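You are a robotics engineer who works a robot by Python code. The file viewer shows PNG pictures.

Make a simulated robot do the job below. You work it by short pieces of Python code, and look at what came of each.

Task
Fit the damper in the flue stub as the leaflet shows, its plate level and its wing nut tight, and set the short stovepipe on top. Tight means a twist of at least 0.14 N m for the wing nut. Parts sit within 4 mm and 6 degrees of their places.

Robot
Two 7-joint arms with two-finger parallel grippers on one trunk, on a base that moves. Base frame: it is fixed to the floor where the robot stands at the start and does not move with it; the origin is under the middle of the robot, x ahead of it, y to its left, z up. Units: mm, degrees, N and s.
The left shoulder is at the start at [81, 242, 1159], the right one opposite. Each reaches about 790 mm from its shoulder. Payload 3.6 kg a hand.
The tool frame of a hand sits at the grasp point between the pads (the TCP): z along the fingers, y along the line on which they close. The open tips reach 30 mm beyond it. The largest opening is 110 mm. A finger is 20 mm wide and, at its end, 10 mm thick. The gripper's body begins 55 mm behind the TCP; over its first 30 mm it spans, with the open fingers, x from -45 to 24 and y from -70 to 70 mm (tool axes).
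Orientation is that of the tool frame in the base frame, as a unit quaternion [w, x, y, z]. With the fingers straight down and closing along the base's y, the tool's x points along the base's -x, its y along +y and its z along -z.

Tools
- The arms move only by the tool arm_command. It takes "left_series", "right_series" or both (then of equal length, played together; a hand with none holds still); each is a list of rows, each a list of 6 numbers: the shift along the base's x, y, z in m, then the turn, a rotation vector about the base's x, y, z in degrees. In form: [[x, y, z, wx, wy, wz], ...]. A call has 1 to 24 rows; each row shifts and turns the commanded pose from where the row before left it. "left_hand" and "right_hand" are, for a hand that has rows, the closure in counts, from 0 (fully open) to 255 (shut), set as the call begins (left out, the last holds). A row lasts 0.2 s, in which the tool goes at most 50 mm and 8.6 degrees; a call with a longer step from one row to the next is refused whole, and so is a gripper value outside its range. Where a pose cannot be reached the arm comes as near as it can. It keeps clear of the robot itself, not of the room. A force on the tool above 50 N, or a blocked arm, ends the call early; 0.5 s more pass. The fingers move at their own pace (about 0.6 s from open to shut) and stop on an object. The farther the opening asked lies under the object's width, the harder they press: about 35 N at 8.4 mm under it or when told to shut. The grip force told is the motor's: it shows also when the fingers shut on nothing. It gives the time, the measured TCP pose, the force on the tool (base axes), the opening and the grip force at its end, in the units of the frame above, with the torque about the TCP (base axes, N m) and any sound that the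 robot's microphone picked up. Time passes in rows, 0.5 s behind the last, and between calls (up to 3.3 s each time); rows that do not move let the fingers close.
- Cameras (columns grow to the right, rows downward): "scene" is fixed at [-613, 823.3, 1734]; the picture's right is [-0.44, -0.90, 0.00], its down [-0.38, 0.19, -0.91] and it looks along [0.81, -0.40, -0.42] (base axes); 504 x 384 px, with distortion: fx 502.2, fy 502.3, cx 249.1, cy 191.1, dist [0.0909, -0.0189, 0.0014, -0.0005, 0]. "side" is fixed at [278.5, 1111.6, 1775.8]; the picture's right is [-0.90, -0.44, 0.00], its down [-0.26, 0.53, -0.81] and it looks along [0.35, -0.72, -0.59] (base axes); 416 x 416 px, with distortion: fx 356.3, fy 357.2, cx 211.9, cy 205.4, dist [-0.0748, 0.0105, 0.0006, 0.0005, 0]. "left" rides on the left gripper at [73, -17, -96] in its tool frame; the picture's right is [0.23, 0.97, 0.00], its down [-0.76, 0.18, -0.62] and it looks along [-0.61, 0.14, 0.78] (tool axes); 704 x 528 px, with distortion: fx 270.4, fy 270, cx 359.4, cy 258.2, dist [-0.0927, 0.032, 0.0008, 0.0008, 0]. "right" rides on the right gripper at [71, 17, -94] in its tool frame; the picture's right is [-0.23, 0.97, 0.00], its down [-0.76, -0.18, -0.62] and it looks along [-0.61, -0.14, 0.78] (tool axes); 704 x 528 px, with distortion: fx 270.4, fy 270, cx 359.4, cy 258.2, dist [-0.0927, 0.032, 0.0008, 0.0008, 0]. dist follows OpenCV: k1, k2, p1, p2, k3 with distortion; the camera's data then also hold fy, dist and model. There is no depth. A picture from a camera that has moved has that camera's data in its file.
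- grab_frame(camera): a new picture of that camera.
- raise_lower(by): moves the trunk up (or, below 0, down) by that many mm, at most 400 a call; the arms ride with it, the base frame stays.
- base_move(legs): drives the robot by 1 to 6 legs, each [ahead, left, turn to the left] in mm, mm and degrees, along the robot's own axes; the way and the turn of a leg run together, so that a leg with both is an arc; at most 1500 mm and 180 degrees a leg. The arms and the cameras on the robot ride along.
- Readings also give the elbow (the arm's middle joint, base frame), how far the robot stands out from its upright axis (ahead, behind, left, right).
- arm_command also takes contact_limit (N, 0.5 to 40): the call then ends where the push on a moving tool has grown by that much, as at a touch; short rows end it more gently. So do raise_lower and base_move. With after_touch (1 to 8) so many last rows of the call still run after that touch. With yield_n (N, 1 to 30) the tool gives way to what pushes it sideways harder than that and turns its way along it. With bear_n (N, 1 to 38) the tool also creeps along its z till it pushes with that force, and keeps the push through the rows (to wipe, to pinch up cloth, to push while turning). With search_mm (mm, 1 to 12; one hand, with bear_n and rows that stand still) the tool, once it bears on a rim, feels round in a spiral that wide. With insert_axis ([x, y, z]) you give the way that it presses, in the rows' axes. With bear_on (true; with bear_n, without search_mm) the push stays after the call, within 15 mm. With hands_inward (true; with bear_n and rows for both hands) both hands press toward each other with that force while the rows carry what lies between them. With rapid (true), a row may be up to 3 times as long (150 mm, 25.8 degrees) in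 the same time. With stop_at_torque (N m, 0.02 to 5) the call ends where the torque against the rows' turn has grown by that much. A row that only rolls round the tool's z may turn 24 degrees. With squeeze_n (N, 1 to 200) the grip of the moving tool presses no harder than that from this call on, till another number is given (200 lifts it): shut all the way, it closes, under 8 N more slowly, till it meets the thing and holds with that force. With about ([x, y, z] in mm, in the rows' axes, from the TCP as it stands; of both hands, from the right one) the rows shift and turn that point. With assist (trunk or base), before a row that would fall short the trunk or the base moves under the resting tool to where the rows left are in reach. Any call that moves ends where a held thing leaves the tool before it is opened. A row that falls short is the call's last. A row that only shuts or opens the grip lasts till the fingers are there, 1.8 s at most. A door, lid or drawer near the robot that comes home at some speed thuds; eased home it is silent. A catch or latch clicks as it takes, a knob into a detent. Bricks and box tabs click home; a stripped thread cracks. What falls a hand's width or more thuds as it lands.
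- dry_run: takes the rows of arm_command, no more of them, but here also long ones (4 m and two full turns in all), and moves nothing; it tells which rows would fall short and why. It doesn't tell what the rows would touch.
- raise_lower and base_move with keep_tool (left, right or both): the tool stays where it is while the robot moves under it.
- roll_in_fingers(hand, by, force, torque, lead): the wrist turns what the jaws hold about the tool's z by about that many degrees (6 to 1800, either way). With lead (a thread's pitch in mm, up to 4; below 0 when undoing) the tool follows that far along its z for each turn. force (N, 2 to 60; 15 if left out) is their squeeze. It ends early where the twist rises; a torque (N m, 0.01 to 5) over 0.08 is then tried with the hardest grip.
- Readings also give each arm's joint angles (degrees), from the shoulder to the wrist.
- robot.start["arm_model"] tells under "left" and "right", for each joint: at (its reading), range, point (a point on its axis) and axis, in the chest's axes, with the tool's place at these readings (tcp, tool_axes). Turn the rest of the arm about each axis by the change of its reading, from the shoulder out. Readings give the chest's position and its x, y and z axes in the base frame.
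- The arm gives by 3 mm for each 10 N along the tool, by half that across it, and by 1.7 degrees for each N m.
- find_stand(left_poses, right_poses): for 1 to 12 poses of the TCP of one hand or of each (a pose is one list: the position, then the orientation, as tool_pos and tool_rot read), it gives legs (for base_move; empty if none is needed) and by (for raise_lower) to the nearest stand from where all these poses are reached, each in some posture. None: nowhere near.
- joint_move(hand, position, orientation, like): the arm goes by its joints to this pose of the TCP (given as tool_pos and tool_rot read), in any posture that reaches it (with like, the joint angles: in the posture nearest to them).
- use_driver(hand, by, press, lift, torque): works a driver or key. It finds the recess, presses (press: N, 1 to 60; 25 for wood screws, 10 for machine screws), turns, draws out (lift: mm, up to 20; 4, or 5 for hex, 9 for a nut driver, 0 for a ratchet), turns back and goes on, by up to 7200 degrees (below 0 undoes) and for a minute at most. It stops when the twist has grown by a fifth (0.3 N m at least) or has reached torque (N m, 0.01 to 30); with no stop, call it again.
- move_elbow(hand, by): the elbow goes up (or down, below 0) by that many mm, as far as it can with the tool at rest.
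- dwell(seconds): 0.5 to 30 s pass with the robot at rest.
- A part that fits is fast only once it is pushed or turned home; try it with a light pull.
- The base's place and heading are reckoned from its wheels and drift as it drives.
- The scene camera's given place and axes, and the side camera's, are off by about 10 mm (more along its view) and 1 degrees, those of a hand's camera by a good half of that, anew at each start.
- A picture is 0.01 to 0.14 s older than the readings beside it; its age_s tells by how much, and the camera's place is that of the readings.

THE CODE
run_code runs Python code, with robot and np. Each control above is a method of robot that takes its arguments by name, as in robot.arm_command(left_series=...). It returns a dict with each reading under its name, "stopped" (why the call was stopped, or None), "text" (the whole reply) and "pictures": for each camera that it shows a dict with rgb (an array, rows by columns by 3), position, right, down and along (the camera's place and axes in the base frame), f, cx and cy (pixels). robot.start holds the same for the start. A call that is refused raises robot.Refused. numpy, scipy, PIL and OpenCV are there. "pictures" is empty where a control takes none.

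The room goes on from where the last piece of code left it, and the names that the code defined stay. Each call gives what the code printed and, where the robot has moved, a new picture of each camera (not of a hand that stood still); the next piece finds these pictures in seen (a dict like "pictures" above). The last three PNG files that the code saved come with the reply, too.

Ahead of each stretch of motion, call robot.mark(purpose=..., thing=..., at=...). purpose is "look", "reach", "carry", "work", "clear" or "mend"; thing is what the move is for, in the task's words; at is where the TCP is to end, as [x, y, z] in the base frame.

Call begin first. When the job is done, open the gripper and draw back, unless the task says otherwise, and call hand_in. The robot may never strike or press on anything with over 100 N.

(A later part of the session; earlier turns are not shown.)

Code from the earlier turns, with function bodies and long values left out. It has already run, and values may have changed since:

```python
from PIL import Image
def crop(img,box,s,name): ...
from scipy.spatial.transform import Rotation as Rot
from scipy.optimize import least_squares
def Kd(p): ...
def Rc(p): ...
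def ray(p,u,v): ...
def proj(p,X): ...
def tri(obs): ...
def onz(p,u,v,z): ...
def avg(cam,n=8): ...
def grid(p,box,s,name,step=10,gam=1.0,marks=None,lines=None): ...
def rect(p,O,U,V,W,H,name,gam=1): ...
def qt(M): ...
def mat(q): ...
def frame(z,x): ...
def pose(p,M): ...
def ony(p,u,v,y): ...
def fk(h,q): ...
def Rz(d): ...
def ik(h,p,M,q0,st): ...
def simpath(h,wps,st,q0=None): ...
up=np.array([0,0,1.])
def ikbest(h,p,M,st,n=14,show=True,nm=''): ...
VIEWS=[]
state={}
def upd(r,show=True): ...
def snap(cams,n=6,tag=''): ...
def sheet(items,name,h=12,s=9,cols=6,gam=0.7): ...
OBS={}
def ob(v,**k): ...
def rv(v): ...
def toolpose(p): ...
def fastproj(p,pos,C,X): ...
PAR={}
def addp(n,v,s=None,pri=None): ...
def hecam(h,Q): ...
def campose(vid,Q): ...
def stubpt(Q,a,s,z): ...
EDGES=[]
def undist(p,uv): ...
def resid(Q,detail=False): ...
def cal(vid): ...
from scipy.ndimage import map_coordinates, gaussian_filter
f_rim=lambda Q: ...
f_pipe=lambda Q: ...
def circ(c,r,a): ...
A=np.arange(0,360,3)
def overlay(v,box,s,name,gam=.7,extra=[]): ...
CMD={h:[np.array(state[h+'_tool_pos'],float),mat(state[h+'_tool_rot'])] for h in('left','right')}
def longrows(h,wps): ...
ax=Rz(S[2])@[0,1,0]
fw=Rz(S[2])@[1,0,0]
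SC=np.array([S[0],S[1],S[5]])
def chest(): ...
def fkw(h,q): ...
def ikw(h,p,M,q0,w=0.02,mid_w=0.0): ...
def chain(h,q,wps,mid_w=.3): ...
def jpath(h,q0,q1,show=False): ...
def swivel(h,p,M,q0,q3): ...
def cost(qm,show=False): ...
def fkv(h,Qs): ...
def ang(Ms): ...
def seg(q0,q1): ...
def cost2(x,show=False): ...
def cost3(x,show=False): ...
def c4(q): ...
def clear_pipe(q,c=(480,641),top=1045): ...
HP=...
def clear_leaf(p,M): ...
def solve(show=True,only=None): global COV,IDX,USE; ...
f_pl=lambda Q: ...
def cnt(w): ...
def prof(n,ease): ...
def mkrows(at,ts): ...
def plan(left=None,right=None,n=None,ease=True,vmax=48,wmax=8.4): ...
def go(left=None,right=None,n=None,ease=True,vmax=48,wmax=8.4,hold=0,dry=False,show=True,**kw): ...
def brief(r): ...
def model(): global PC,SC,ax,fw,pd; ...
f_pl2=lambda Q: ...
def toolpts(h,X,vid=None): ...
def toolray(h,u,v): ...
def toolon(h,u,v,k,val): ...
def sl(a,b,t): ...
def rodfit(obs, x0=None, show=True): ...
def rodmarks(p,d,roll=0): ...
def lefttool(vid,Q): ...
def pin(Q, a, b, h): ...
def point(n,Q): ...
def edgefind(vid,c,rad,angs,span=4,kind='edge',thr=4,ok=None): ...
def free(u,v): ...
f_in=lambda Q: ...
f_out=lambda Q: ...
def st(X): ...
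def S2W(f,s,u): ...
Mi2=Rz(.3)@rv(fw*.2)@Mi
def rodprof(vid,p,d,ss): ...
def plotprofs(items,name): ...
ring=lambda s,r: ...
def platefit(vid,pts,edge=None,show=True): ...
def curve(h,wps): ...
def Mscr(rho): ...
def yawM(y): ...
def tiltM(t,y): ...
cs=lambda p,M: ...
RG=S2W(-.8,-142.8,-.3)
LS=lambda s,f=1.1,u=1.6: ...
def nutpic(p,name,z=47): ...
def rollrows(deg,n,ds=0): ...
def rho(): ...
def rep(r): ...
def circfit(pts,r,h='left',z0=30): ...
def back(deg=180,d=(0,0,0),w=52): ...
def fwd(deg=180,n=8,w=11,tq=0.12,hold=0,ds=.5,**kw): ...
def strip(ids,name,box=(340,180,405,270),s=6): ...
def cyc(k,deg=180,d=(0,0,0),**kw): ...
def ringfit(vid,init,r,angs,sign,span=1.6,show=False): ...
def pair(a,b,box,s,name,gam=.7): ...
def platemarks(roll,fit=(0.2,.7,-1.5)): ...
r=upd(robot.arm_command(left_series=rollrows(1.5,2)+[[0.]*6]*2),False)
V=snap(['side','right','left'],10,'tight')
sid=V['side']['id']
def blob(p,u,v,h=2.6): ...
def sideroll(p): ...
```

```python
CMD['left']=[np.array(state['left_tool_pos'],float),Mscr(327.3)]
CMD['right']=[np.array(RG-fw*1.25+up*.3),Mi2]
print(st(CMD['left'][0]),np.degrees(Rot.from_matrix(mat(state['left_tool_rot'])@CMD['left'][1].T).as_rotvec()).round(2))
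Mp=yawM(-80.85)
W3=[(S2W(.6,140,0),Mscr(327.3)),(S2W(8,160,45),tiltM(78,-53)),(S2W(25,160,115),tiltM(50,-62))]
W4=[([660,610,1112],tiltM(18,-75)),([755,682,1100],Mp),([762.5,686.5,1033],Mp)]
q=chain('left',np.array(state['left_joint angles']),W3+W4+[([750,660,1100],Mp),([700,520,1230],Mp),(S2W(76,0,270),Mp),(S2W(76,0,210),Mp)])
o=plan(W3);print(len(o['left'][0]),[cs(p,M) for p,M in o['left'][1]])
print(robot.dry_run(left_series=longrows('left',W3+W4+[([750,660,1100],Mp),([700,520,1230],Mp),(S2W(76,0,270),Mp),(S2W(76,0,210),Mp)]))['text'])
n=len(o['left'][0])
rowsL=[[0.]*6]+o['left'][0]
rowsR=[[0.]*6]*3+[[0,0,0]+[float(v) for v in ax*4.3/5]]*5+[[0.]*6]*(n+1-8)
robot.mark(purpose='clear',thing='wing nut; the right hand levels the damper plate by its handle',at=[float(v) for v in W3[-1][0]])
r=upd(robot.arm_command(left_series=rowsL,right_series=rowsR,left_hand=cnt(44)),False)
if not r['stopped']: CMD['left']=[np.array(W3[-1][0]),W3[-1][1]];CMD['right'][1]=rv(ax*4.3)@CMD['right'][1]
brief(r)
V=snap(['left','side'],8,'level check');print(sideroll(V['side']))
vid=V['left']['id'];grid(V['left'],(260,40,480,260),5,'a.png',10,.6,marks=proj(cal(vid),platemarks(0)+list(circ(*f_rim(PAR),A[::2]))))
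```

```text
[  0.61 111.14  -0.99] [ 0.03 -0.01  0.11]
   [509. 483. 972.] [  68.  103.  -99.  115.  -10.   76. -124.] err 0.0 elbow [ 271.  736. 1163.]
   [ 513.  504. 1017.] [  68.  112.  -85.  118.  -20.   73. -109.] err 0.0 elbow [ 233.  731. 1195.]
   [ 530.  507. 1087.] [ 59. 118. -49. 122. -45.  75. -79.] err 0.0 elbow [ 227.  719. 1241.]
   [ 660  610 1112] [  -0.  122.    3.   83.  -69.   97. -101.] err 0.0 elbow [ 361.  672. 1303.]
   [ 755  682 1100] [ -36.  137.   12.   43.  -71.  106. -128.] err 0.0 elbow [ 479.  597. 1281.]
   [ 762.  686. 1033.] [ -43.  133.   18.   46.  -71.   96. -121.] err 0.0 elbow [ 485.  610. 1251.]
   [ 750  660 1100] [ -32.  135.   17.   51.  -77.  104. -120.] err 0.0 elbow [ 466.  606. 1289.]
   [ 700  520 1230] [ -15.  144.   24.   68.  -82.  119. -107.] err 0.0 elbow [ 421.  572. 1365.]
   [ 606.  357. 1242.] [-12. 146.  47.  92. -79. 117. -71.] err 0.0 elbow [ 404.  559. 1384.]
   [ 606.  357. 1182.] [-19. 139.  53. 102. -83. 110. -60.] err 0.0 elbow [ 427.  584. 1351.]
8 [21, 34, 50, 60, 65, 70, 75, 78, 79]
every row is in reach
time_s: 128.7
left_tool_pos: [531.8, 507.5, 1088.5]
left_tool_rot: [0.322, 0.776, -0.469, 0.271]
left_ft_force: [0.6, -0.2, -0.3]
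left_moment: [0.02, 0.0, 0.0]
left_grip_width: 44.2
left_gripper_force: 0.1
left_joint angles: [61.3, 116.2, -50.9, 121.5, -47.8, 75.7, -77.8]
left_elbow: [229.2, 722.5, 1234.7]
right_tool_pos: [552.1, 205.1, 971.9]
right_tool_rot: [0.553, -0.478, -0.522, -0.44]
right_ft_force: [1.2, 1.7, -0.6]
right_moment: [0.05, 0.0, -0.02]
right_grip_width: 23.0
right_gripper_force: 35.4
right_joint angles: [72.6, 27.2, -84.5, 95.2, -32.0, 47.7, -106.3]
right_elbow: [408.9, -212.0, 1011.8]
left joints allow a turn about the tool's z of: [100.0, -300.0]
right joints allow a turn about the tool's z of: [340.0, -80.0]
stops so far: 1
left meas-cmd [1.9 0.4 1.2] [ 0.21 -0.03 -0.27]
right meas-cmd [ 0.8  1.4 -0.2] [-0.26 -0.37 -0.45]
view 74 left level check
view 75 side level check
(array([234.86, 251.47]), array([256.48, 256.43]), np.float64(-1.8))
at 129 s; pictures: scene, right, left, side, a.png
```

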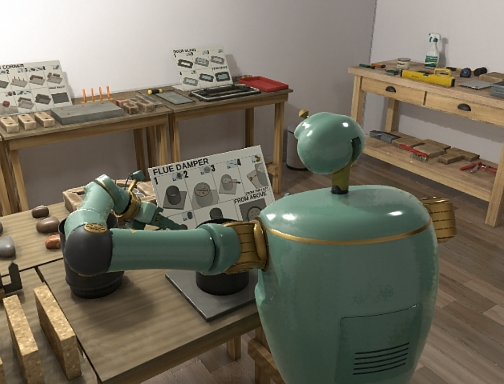

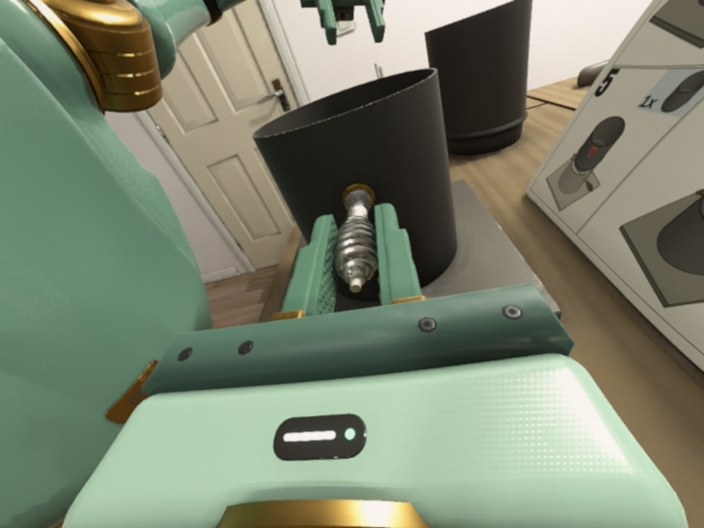

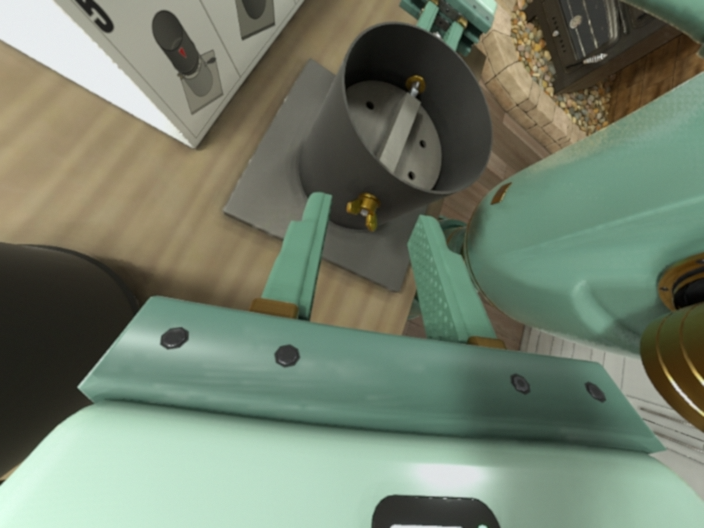

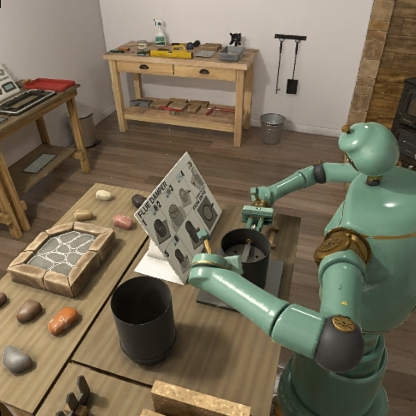

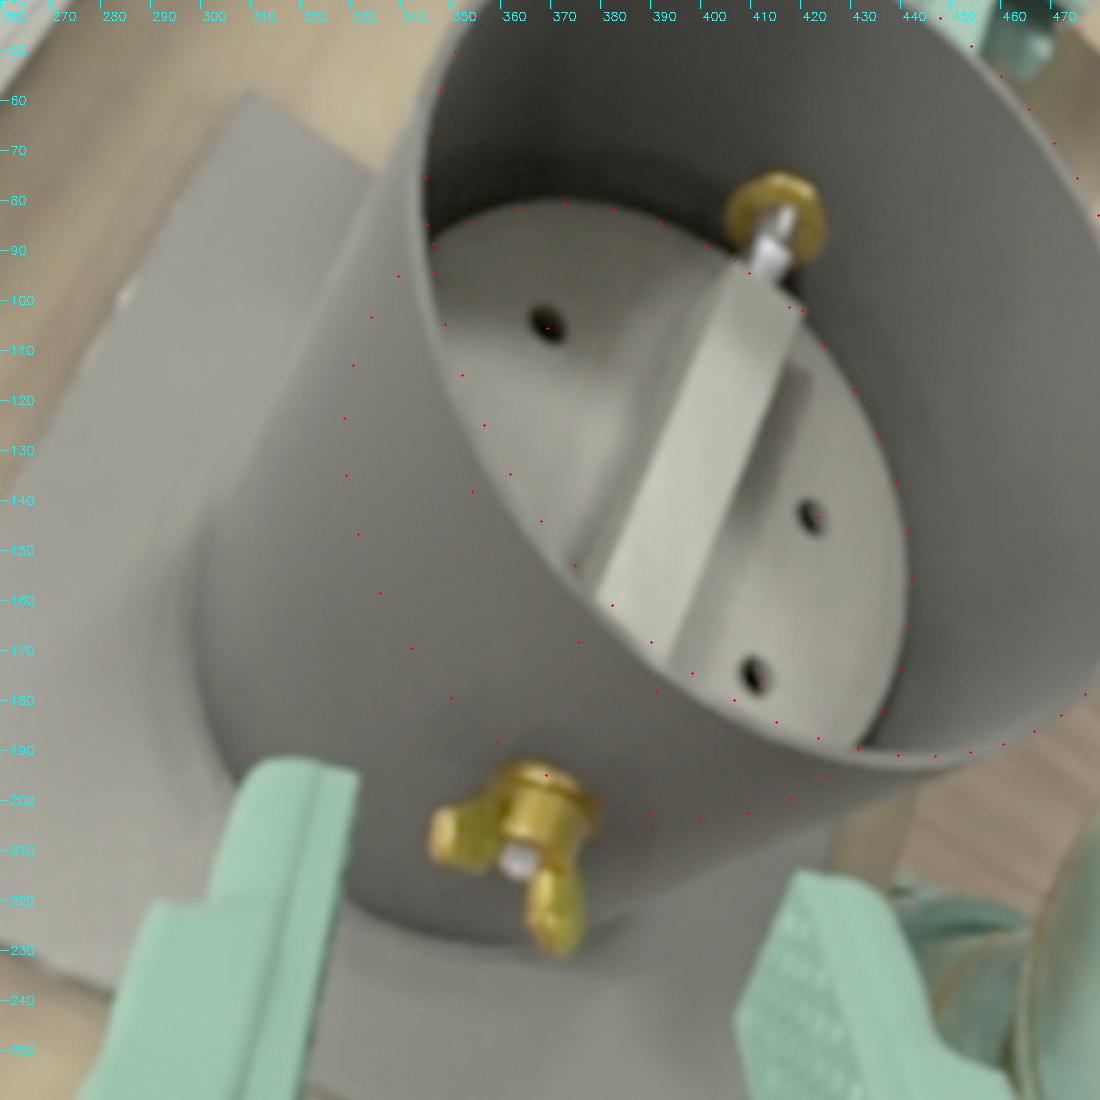

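```python
p=VIEWS[74]
ob(74,bFR=(310.3,57.7),bFL=(222,210.5),bRi=(415.3,84.3),lfBL=(196,148.5))
sheet([(v,n,*q_) for (v,n),q_ in OBS.items() if v==74],'a.png',cols=4)
c_,r_=f_rim(PAR)
ei=edgefind(74,c_,r_-.9,np.arange(0,360,8),2.2,'rise',thr=2.5,ok=lambda u,v:v>110 or u<352)
ei=np.array([e for e in ei if not(352<e[0]<440 and e[1]>110)]);print(len(ei))
EDGES.append((74,f_in,undist(p,ei),.6))
solve(False);model();print(PAR['v74'].round(2),{k:e.round(1).tolist() for k,e in resid(PAR,True).items() if k[0]==74 or k[-1]==74})
hs={m:blob(p,*uv,h=6) for m,uv in dict(h1=(369.5,104.8),h4=(422.2,143.5),h3=(411,175.3)).items()};print(hs)
x=platefit(74,hs,[(371,79.7),(395,84.7),(441.2,155),(438,134),(438.8,176),(352,84.3)])
print(robot.dry_run(left_series=longrows('left',W4+[([750,660,1100],Mp),([700,520,1230],Mp),(S2W(76,0,270),Mp),(S2W(76,0,200),Mp),(S2W(76,0,290),Mp)]))['text'])
```

```text
14
[-0.71 -0.77 -0.13 -0.01  0.08 -0.02] {(74, 'bFR'): [-0.5, 0.4], (74, 'bFL'): [0.9, -0.1], (74, 'bRi'): [0.4, -0.0], (74, 'lfBL'): [-0.5, -1.0], ('edge', 17, 74): [0.1, 0.7]}
{'h1': array([369.5569806 , 105.47667112]), 'h4': array([421.88489485, 143.48880142]), 'h3': array([410.59375045, 175.20240635])}
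plate fw,ax,up,roll,pitch,yaw [-0.68  0.27 -1.69 -0.9  -1.01 -0.13] +- [0.32 0.59 0.62 0.32 0.35 0.4 ] rms 1.41
every row is in reach
at 129 s; pictures: scene, side, a.png
```

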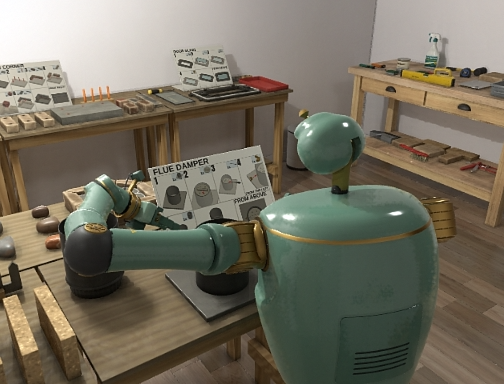

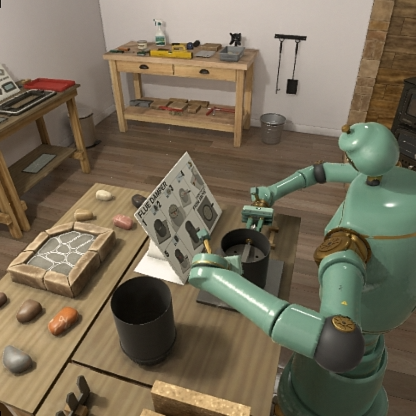

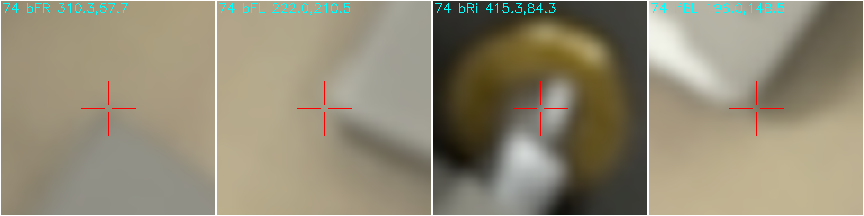

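```python
PPK=np.array([762.5,686.5,0])-fw*76;PPK[2]=1048.2
for v in(75,72):
    c=cal(v);uv=proj(c,circ(PPK,76,A));print(v,uv.min(0).round(1),uv.max(0).round(1))
grid(VIEWS[75],(100,265,190,375),6,'a.png',10,.7,marks=proj(cal(75),circ(PPK,76,A)))
RV=S2W(0,-265,12)
Rw=[(S2W(-1.5,-205,0),CMD['right'][1]),(RV,Mi2)]
o=plan(W4);n=len(o['left'][0]);print(n)
PIPEPTS=np.vstack([circ(PPK-up*z,77,np.arange(0,360,10)) for z in range(0,200,20)])
print([round(float(np.linalg.norm((p+HP@M.T)[:,None]-PIPEPTS[None],axis=2).min())) for p,M in o['left'][1]],[clear_leaf(p,M) for p,M in o['left'][1]])
```

```text
75 [111.2 276.6] [171.3 324.7]
72 [429.1  12.4] [534.1  39.2]
12
[65, 59, 52, 52, 30, 26, 34, 30, 42, 65, 65, 60, 51] [199, 196, 191, 184, 177, 174, 177, 184, 170, 157, 142, 136, 134]
at 129 s; pictures: a.png
```

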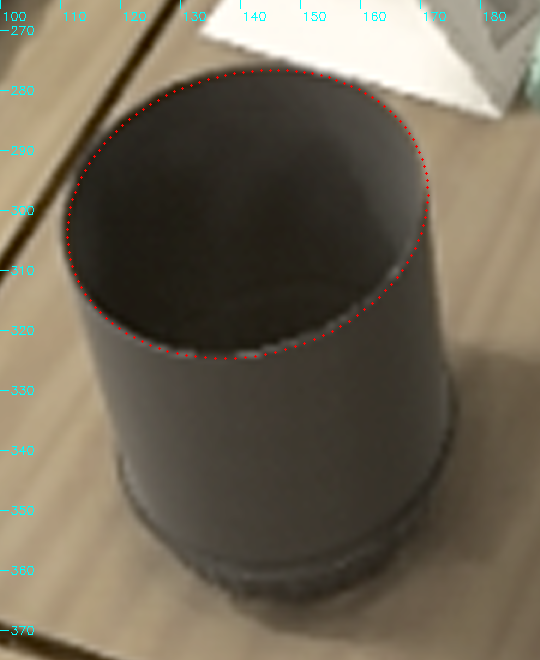

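```python
GP2=np.array([762.5,686.5,1033])
W4=[([660,610,1122],tiltM(18,-75)),([752,680,1108],Mp),([762.5,686.5,1075],Mp),(GP2,Mp)]
o=plan(W4,n=14);n=14
print(max(np.linalg.norm(r_[:3]) for r_ in o['left'][0]),max(np.linalg.norm(r_[3:]) for r_ in o['left'][0]))
rowsR=[[0.]*6]*3+mkrows(curve('right',Rw)[0],prof(8,True))[0]+[[0.]*6]*3
robot.mark(purpose='reach',thing='short stovepipe',at=[float(v) for v in GP2])
r=upd(robot.arm_command(left_series=o['left'][0],right_series=rowsR,right_hand=cnt(50)),False)
if not r['stopped']: CMD['left']=[GP2.copy(),Mp];CMD['right']=[RV.copy(),Mi2]
brief(r)
V=snap(['left','right','side'],8,'pipe again');print(sideroll(V['side']))
vid=V['left']['id'];c=cal(vid)
grid(V['left'],(300,0,704,340),3,'a.png',20,.6,marks=proj(c,[x for x in circ(PPK,76,A) if (x-c['position'])@c['along']>15]))
```

```text
0.03643013829692864 6.272356549091259
time_s: 132.0
left_tool_pos: [761.8, 685.7, 1035.0]
left_tool_rot: [0.003, 0.759, -0.651, -0.002]
left_ft_force: [-0.3, -0.6, -0.9]
left_moment: [-0.01, -0.02, -0.02]
left_grip_width: 44.2
left_gripper_force: 0.0
left_joint angles: [-45.4, 132.0, 21.4, 45.5, -73.7, 96.3, -121.3]
left_elbow: [483.5, 611.9, 1256.1]
right_tool_pos: [573.6, 85.1, 985.8]
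right_tool_rot: [-0.537, 0.459, 0.539, 0.459]
right_ft_force: [0.2, -0.2, -0.2]
right_moment: [-0.02, 0.04, 0.01]
right_grip_width: 49.9
right_gripper_force: 0.2
right_joint angles: [73.2, 39.4, -81.3, 89.7, -34.7, 69.3, -119.3]
right_elbow: [370.2, -263.8, 1040.5]
left joints allow a turn about the tool's z of: [50.0, -300.0]
right joints allow a turn about the tool's z of: [340.0, -60.0]
stops so far: 1
left meas-cmd [-0.7 -0.8  2. ] [-0.11  0.4  -0.39]
right meas-cmd [0.7 1.4 1.6] [-0.3  -0.16 -0.42]
view 76 left pipe again
view 77 right pipe again
view 78 side pipe again
(array([235.68, 250.48]), array([254.15, 257.25]), np.float64(-8.6))
at 132 s; pictures: scene, right, left, side, a.png
```

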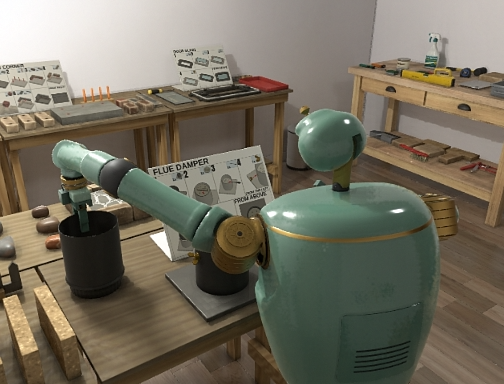

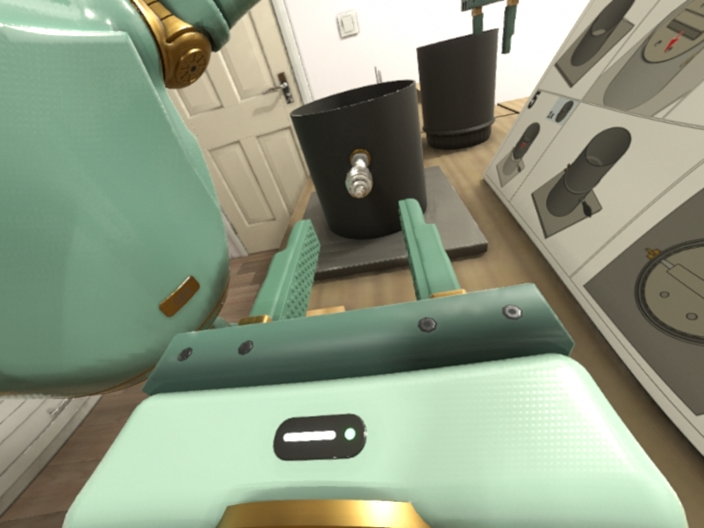

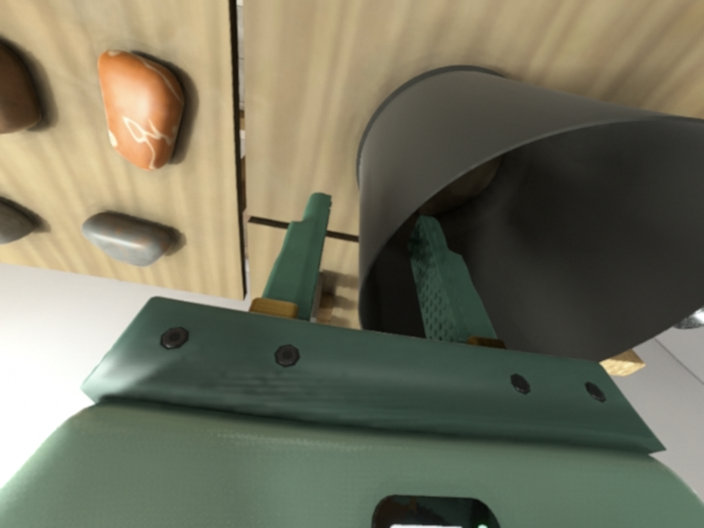

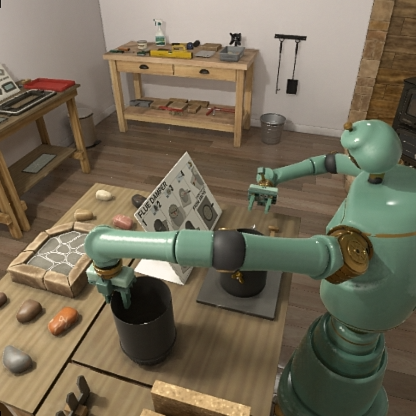

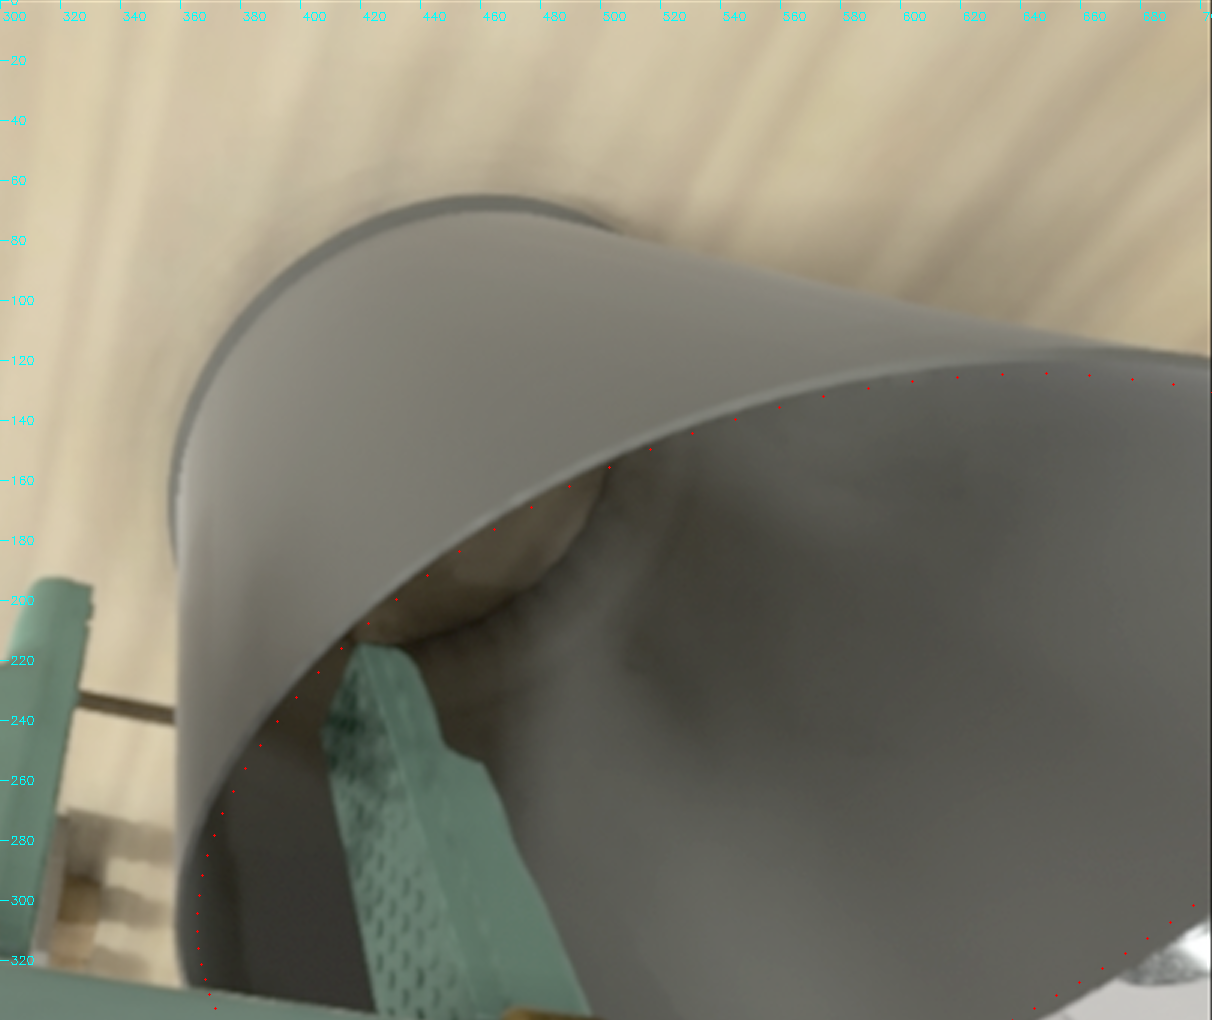

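```python
HOV=S2W(76,0,0);HOV[2]=1228
W5=[(GP2+np.array([0,0,30]),Mp),([735,625,1170],Mp),([665,480,1238],Mp),(HOV,Mp)]
o=plan(W5,n=15);print(max(np.linalg.norm(r_[:3]) for r_ in o['left'][0]))
print([(round(float(np.hypot(*(p-fw*76-SC)[:2]))),round(p[2]-182)) for p,M in o['left'][1]])
rows=[[0.]*6]*3+o['left'][0]+[[0.]*6]*2
t=robot.dry_run(left_series=rows+[[0,0,-.045,0,0,0]])['text'];print(t)
if t.startswith('every'):
    robot.mark(purpose='carry',thing='short stovepipe onto the flue stub',at=[float(HOV[0]),float(HOV[1]),1182.])
    r=upd(robot.arm_command(left_series=rows,left_hand=255),False)
    if not r['stopped']: CMD['left']=[HOV.copy(),Mp]
    brief(r)
    V=snap(['left','right','side'],8,'pipe over stub')
    grid(V['right'],(260,0,450,170),6.5,'a.png',10,.55,marks=proj(cal(V['right']['id']),circ(*f_rim(PAR),A)))
    grid(V['left'],(330,30,560,260),5,'b.png',10,.6,marks=proj(cal(V['left']['id']),circ(*f_rim(PAR),A)))
```

```text
0.03953361892786516
[(365, 851), (365, 861), (365, 881), (359, 910), (339, 944), (313, 974), (283, 999), (250, 1020), (214, 1038), (177, 1051), (138, 1056), (98, 1056), (59, 1054), (29, 1051), (10, 1048), (0, 1046)]
every row is in reach
time_s: 136.7
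left_tool_pos: [606.4, 357.1, 1230.4]
left_tool_rot: [0.0, 0.759, -0.651, -0.004]
left_ft_force: [-0.4, -0.1, -4.6]
left_mean force: [-0.02, -0.39, -4.66]
left_moment: [-0.01, -0.36, 0.0]
left_grip_width: 2.9
left_gripper_force: 35.3
left_joint angles: [-18.0, 141.6, 53.3, 95.7, -84.3, 117.3, -67.3]
left_elbow: [417.0, 574.4, 1374.8]
right_tool_pos: [573.8, 84.6, 985.6]
right_tool_rot: [-0.537, 0.459, 0.539, 0.459]
right_ft_force: [-0.1, -1.0, -0.8]
right_mean force: [-0.01, -0.04, 0.16]
right_moment: [0.02, -0.02, -0.02]
right_grip_width: 49.9
right_gripper_force: 0.0
right_joint angles: [73.1, 39.5, -81.3, 89.7, -34.7, 69.3, -119.4]
right_elbow: [370.2, -263.8, 1040.5]
left joints allow a turn about the tool's z of: [100.0, -240.0]
stops so far: 1
left meas-cmd [ 0.5 -0.3  2.4] [ 0.3   0.35 -0.39]
right meas-cmd [0.9 0.9 1.4] [-0.3  -0.16 -0.42]
view 79 left pipe over stub
view 80 right pipe over stub
view 81 side pipe over stub
at 137 s; pictures: scene, right, left, side, a.png, b.png
```

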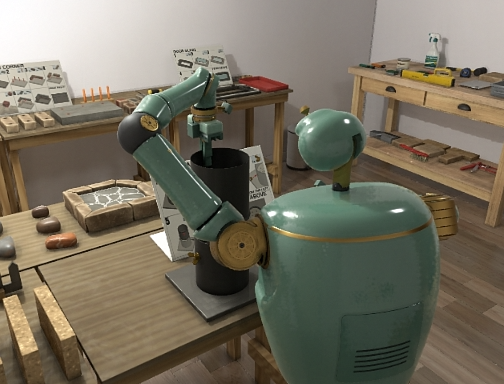

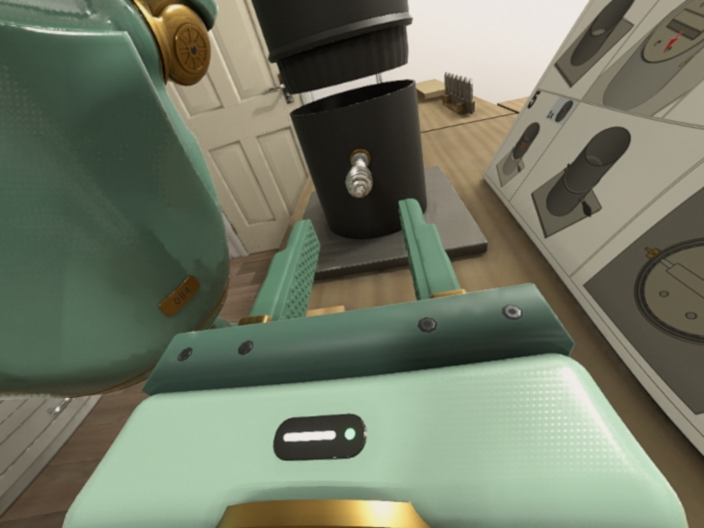

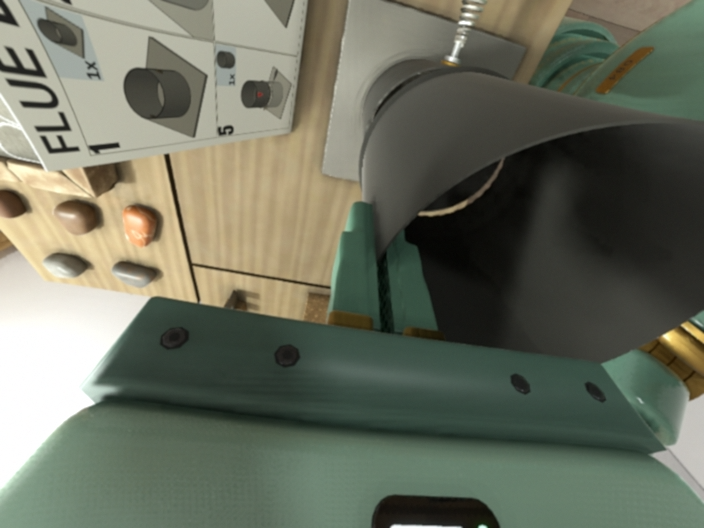

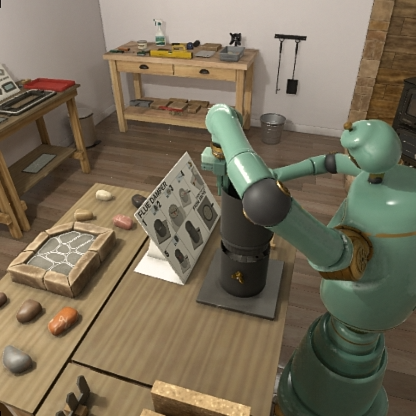

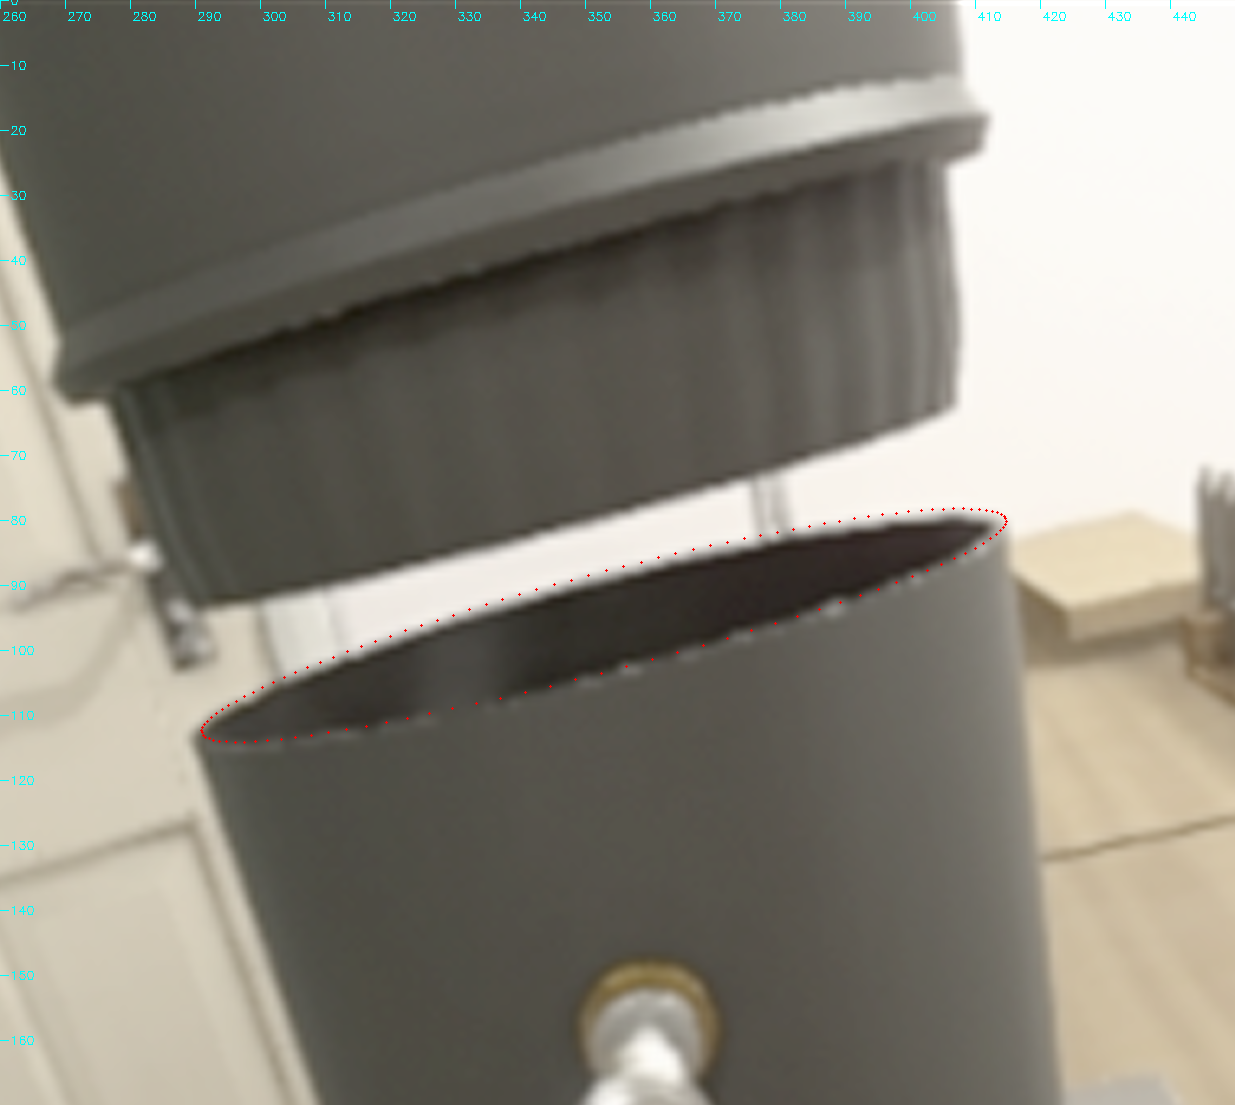

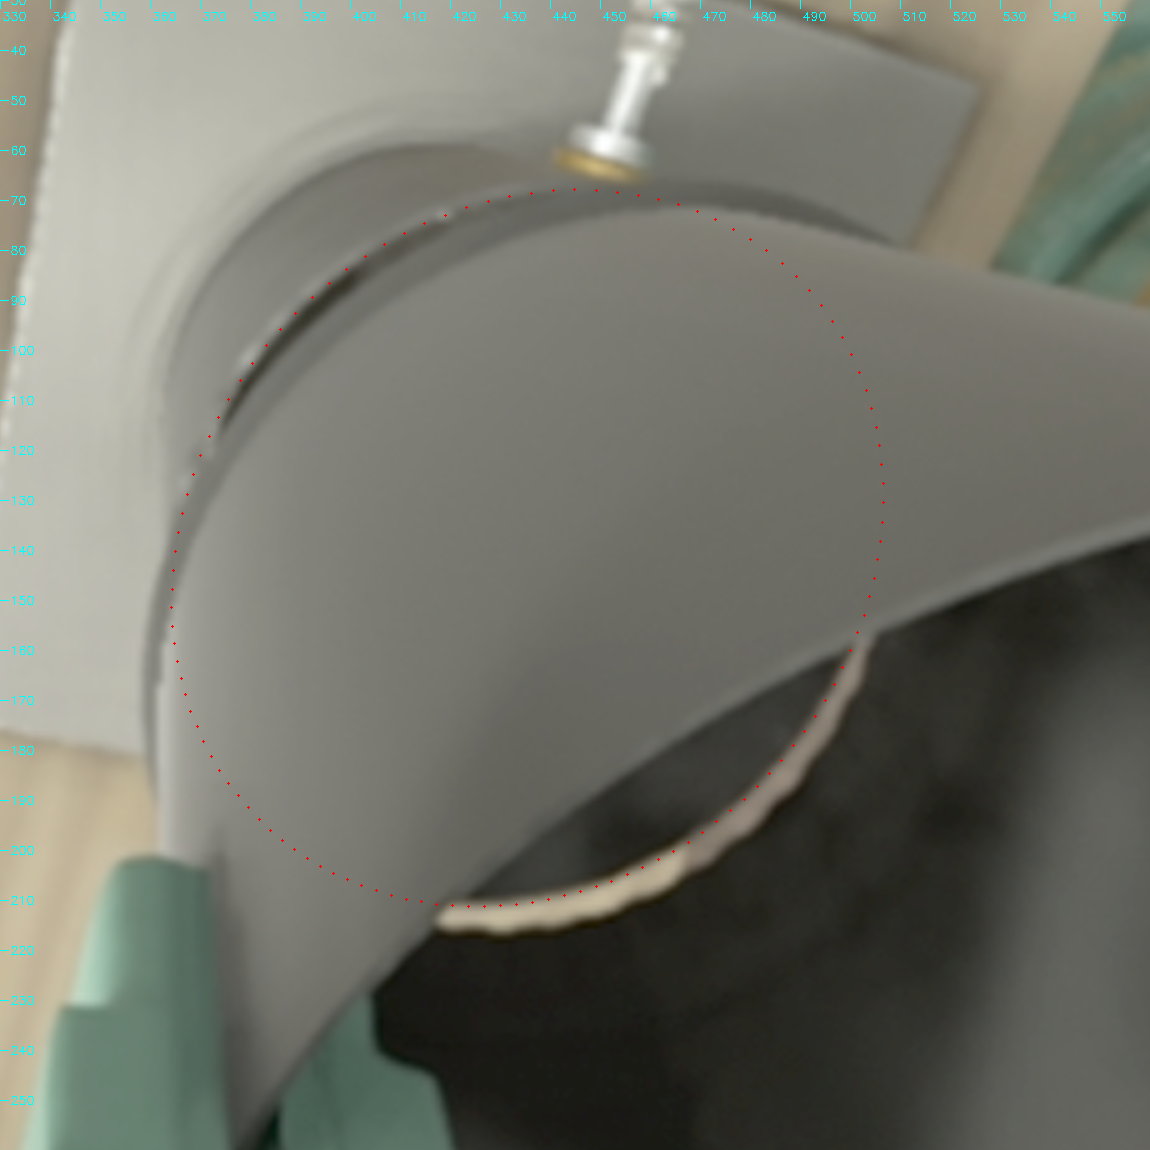

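```python
c=cal(80)
def ons(c,u,v,s=0):
    o_,r_=ray(c,u,v);return st(o_+r_*((s-(o_-SC)@ax)/(r_@ax)))
for nm,a,b in(('bottom',(289.7,93),(407.3,62.5)),('crimp top',(276.3,61),(405.7,25)),('bead',(268.2,59),(412,18)),('stub',(289.6,113.3),(415.2,81))):
    A_,B_=ons(c,*a),ons(c,*b);print(nm,'centre',((A_+B_)/2).round(1),'half',round((B_[0]-A_[0])/2,1),'tilt',round(np.degrees((B_[2]-A_[2])/(B_[0]-A_[0])),1))
c=cal(79)
def cfit(c,pts,z,r=None):
    X=np.array([st(onz(c,*p,z))[:2] for p in pts])
    s=least_squares(lambda x:np.hypot(*(X-x[:2]).T)-(x[2] if r is None else r),[0,0,70]);return s.x.round(1),np.abs(s.fun).max().round(2)
inner=[(418.5,215.8),(432,216.6),(450,213.7),(470,204.3),(481,196),(490,186.5),(503.5,163)]
bead=[(358.5,165),(361,140),(374,115.5),(400,87.5),(470,66),(490,69.5),(505,76.5)]
print('stub rim',cfit(c,[(419,72.7),(379,101.5),(420,210.6),(460,202.3),(500,160)],1026.5),)
for z in(1047,1049): print('inner',z,cfit(c,inner,z))
for z in(1080,1084): print('bead',z,cfit(c,bead,z))
tp,tR=lefttool(79,PAR);print(st(tp),st(tp+tR@[0,76,182]),st(tp+tR@[0,76,-14]))
top=[(360.2,300),(380,250),(420,208),(470,168.5),(540,138),(620,119.5),(690,118.5)]
print('top rim',cfit(c,top[2:],tp[2]+14.2))
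```

```text
bottom centre [-0.9  0.  73.1] half 71.5 tilt -0.4
crimp top centre [ -1.1   0.  107.9] half 74.4 tilt -0.5
bead centre [ -1.7   0.  112.2] half 82.2 tilt -0.4
stub centre [-1.8  0.  52. ] half 79.0 tilt 0.0
stub rim (array([ 0.6, -0.4, 76.3]), np.float64(0.74))
inner 1047 (array([-0.9,  2.4, 69.2]), np.float64(0.21))
inner 1049 (array([-0.1,  1.8, 68.7]), np.float64(0.18))
bead 1080 (array([ 1.1,  0.5, 81.2]), np.float64(0.93))
bead 1084 (array([ 2.7, -0.7, 79.8]), np.float64(0.91))
[ 75.84  -0.68 257.83] [-1.24  0.57 76.29] [-7.0000e-02 -1.8000e-01  2.7228e+02]
top rim (array([ 0.8, -1. , 76.5]), np.float64(0.38))
at 137 s; pictures: none, as the robot has not moved
```

```python
p0_=CMD['left'][0]-ax*.8
r=go([(p0_-up*15,Mp),(p0_-up*63,Mp)],n=13,ease=False,contact_limit=8)
V=snap(['left','right','side'],8,'pipe down')
grid(V['right'],(260,20,450,190),6.5,'a.png',10,.55,marks=proj(cal(V['right']['id']),circ(*f_rim(PAR),A)))
```

```text
time_s: 139.9
left_tool_pos: [605.9, 356.3, 1175.8]
left_tool_rot: [0.001, 0.759, -0.652, -0.003]
left_ft_force: [-0.8, 1.8, -3.5]
left_moment: [0.16, -0.25, -0.07]
left_grip_width: 2.9
left_gripper_force: 34.9
left_joint angles: [-22.0, 138.7, 52.7, 103.4, -83.9, 107.7, -58.7]
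left_elbow: [432.9, 586.5, 1357.4]
right_tool_pos: [573.1, 85.1, 985.9]
right_tool_rot: [-0.537, 0.459, 0.539, 0.459]
right_ft_force: [0.8, 0.0, -0.7]
right_moment: [0.03, -0.02, -0.01]
right_grip_width: 49.9
right_gripper_force: 0.0
right_joint angles: [73.1, 39.5, -81.3, 89.7, -34.7, 69.3, -119.4]
right_elbow: [370.2, -263.8, 1040.5]
left joints allow a turn about the tool's z of: [110.0, -230.0]
stops so far: 1
stopped in row 13 (left hand): the force on the tool changed by as much as was asked; the commanded pose now lies on the row's line, as far along as the tool got
left meas-cmd [0. 0. 0.] [0. 0. 0.]
right meas-cmd [0.2 1.4 1.7] [-0.3  -0.16 -0.42]
view 82 left pipe down
view 83 right pipe down
view 84 side pipe down
at 140 s; pictures: scene, left, side, a.png
```

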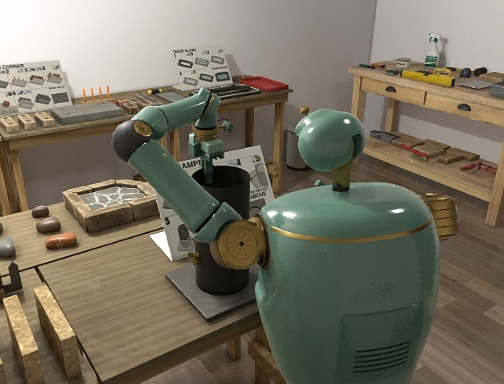

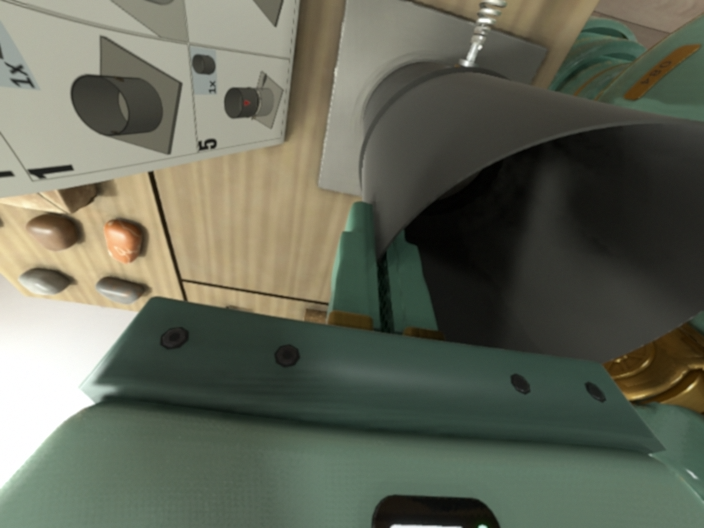

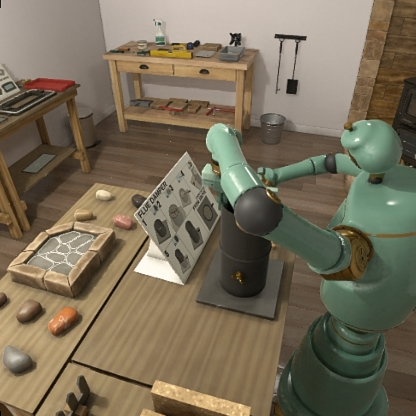

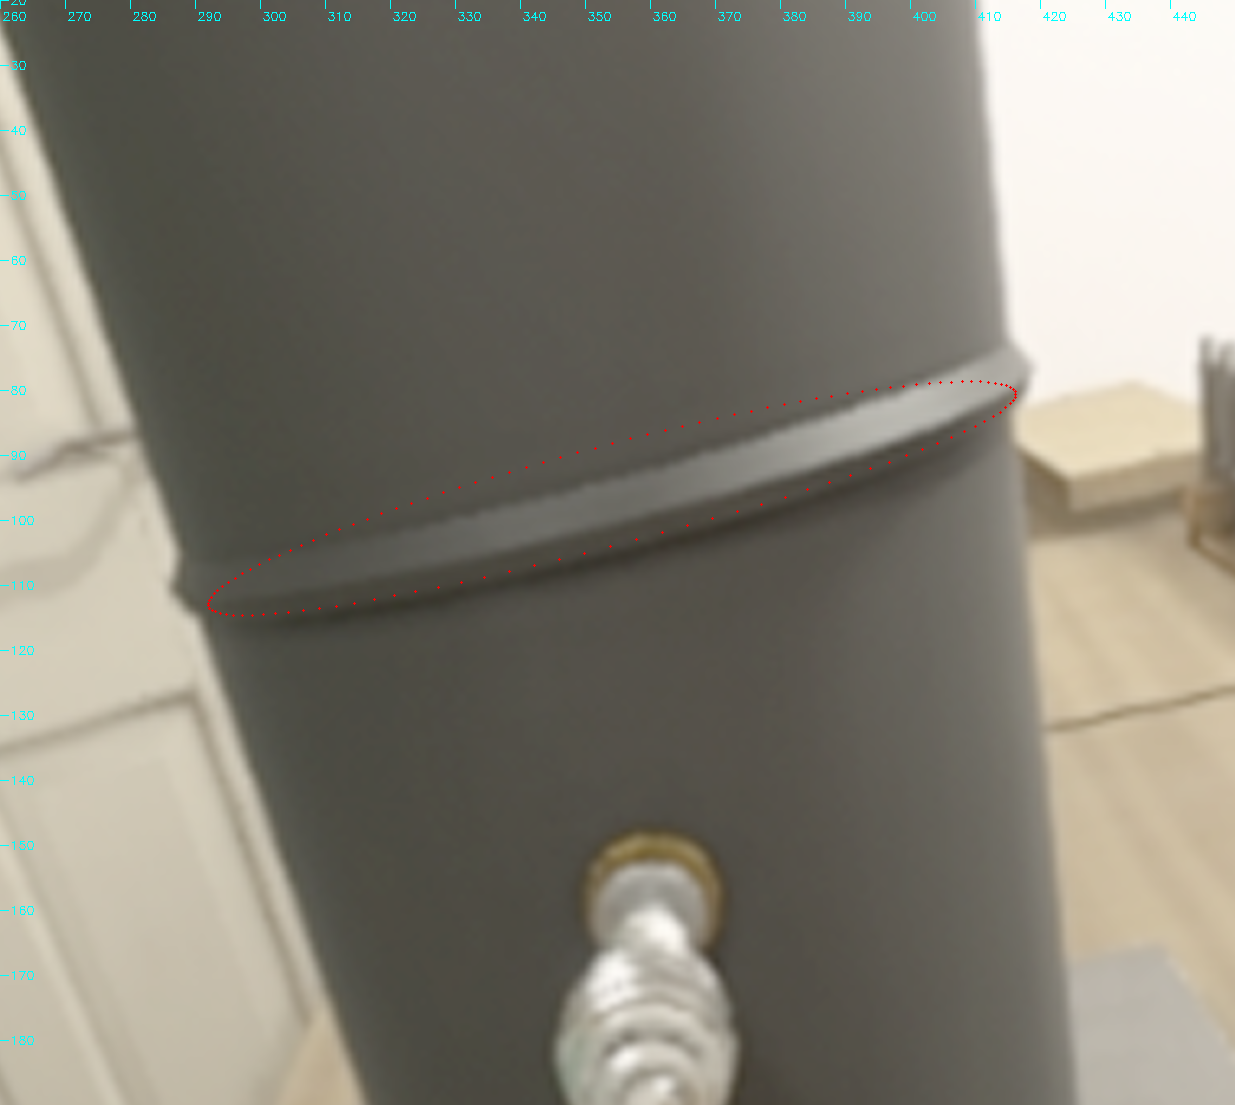

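```python
CMD['left']=[np.array([605.9,356.4,1175.0]),Mp]
c0=CMD['left'][0]-up*1.0
Mv=rv(-fw*8)@Mp
E=S2W(5,62,0);E[2]=1268
W6=[(c0+up*58,Mp),(S2W(50,22,1264-SC[2]),sl(Mp,Mv,.4)),(E,Mv)]
CMD['left'][0]=c0
o=plan(W6,n=8);rows=[[0,0,-.001,0,0,0],[0.]*6]+o['left'][0]
t=robot.dry_run(left_series=rows)['text'];print(t,[(st(p).round().tolist()) for p,M in o['left'][1]])
if t.startswith('every'):
    robot.mark(purpose='clear',thing='short stovepipe',at=[float(v) for v in E])
    r=upd(robot.arm_command(left_series=rows,left_hand=cnt(44)),False)
    if not r['stopped']: CMD['left']=[E.copy(),Mv]
    brief(r)
    V=snap(['left','right','side','scene'],14,'released pipe')
    vid=V['left']['id'];uv=proj(cal(vid),platemarks(0));print(uv[:4].round(1))
    grid(V['left'],(280,0,520,220),5,'a.png',10,.4,marks=uv)
```

```text
every row is in reach [[76.0, -1.0, 202.0], [76.0, -1.0, 211.0], [76.0, -1.0, 230.0], [76.0, -1.0, 258.0], [66.0, 8.0, 281.0], [47.0, 25.0, 292.0], [26.0, 43.0, 295.0], [12.0, 56.0, 296.0], [5.0, 62.0, 296.0]]
time_s: 142.5
left_tool_pos: [524.5, 406.0, 1267.4]
left_tool_rot: [0.046, 0.756, -0.651, 0.054]
left_ft_force: [-0.3, -0.7, -0.9]
left_moment: [-0.02, 0.02, -0.01]
left_grip_width: 44.5
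left_gripper_force: 0.0
left_joint angles: [-2.2, 127.0, 52.6, 107.1, -82.2, 124.1, -67.8]
left_elbow: [355.5, 647.7, 1349.9]
right_tool_pos: [573.1, 84.7, 986.1]
right_tool_rot: [-0.537, 0.459, 0.54, 0.459]
right_ft_force: [0.8, 0.2, -1.4]
right_moment: [0.01, 0.01, 0.01]
right_grip_width: 49.9
right_gripper_force: 0.1
right_joint angles: [73.2, 39.5, -81.2, 89.9, -34.7, 69.2, -119.2]
right_elbow: [369.4, -265.5, 1038.6]
left joints allow a turn about the tool's z of: [100.0, -250.0]
stops so far: 1
left meas-cmd [-1.4 -1.3 -0.6] [-0.13 -0.07 -0.61]
right meas-cmd [0.2 1.  1.9] [-0.35 -0.22 -0.36]
view 85 left released pipe
view 86 right released pipe
view 87 side released pipe
view 88 scene released pipe
[[347.9  75.2]
 [401.9  89.3]
 [341.3 111.7]
 [392.8 124.3]]
at 143 s; pictures: scene, right, left, side, a.png
```

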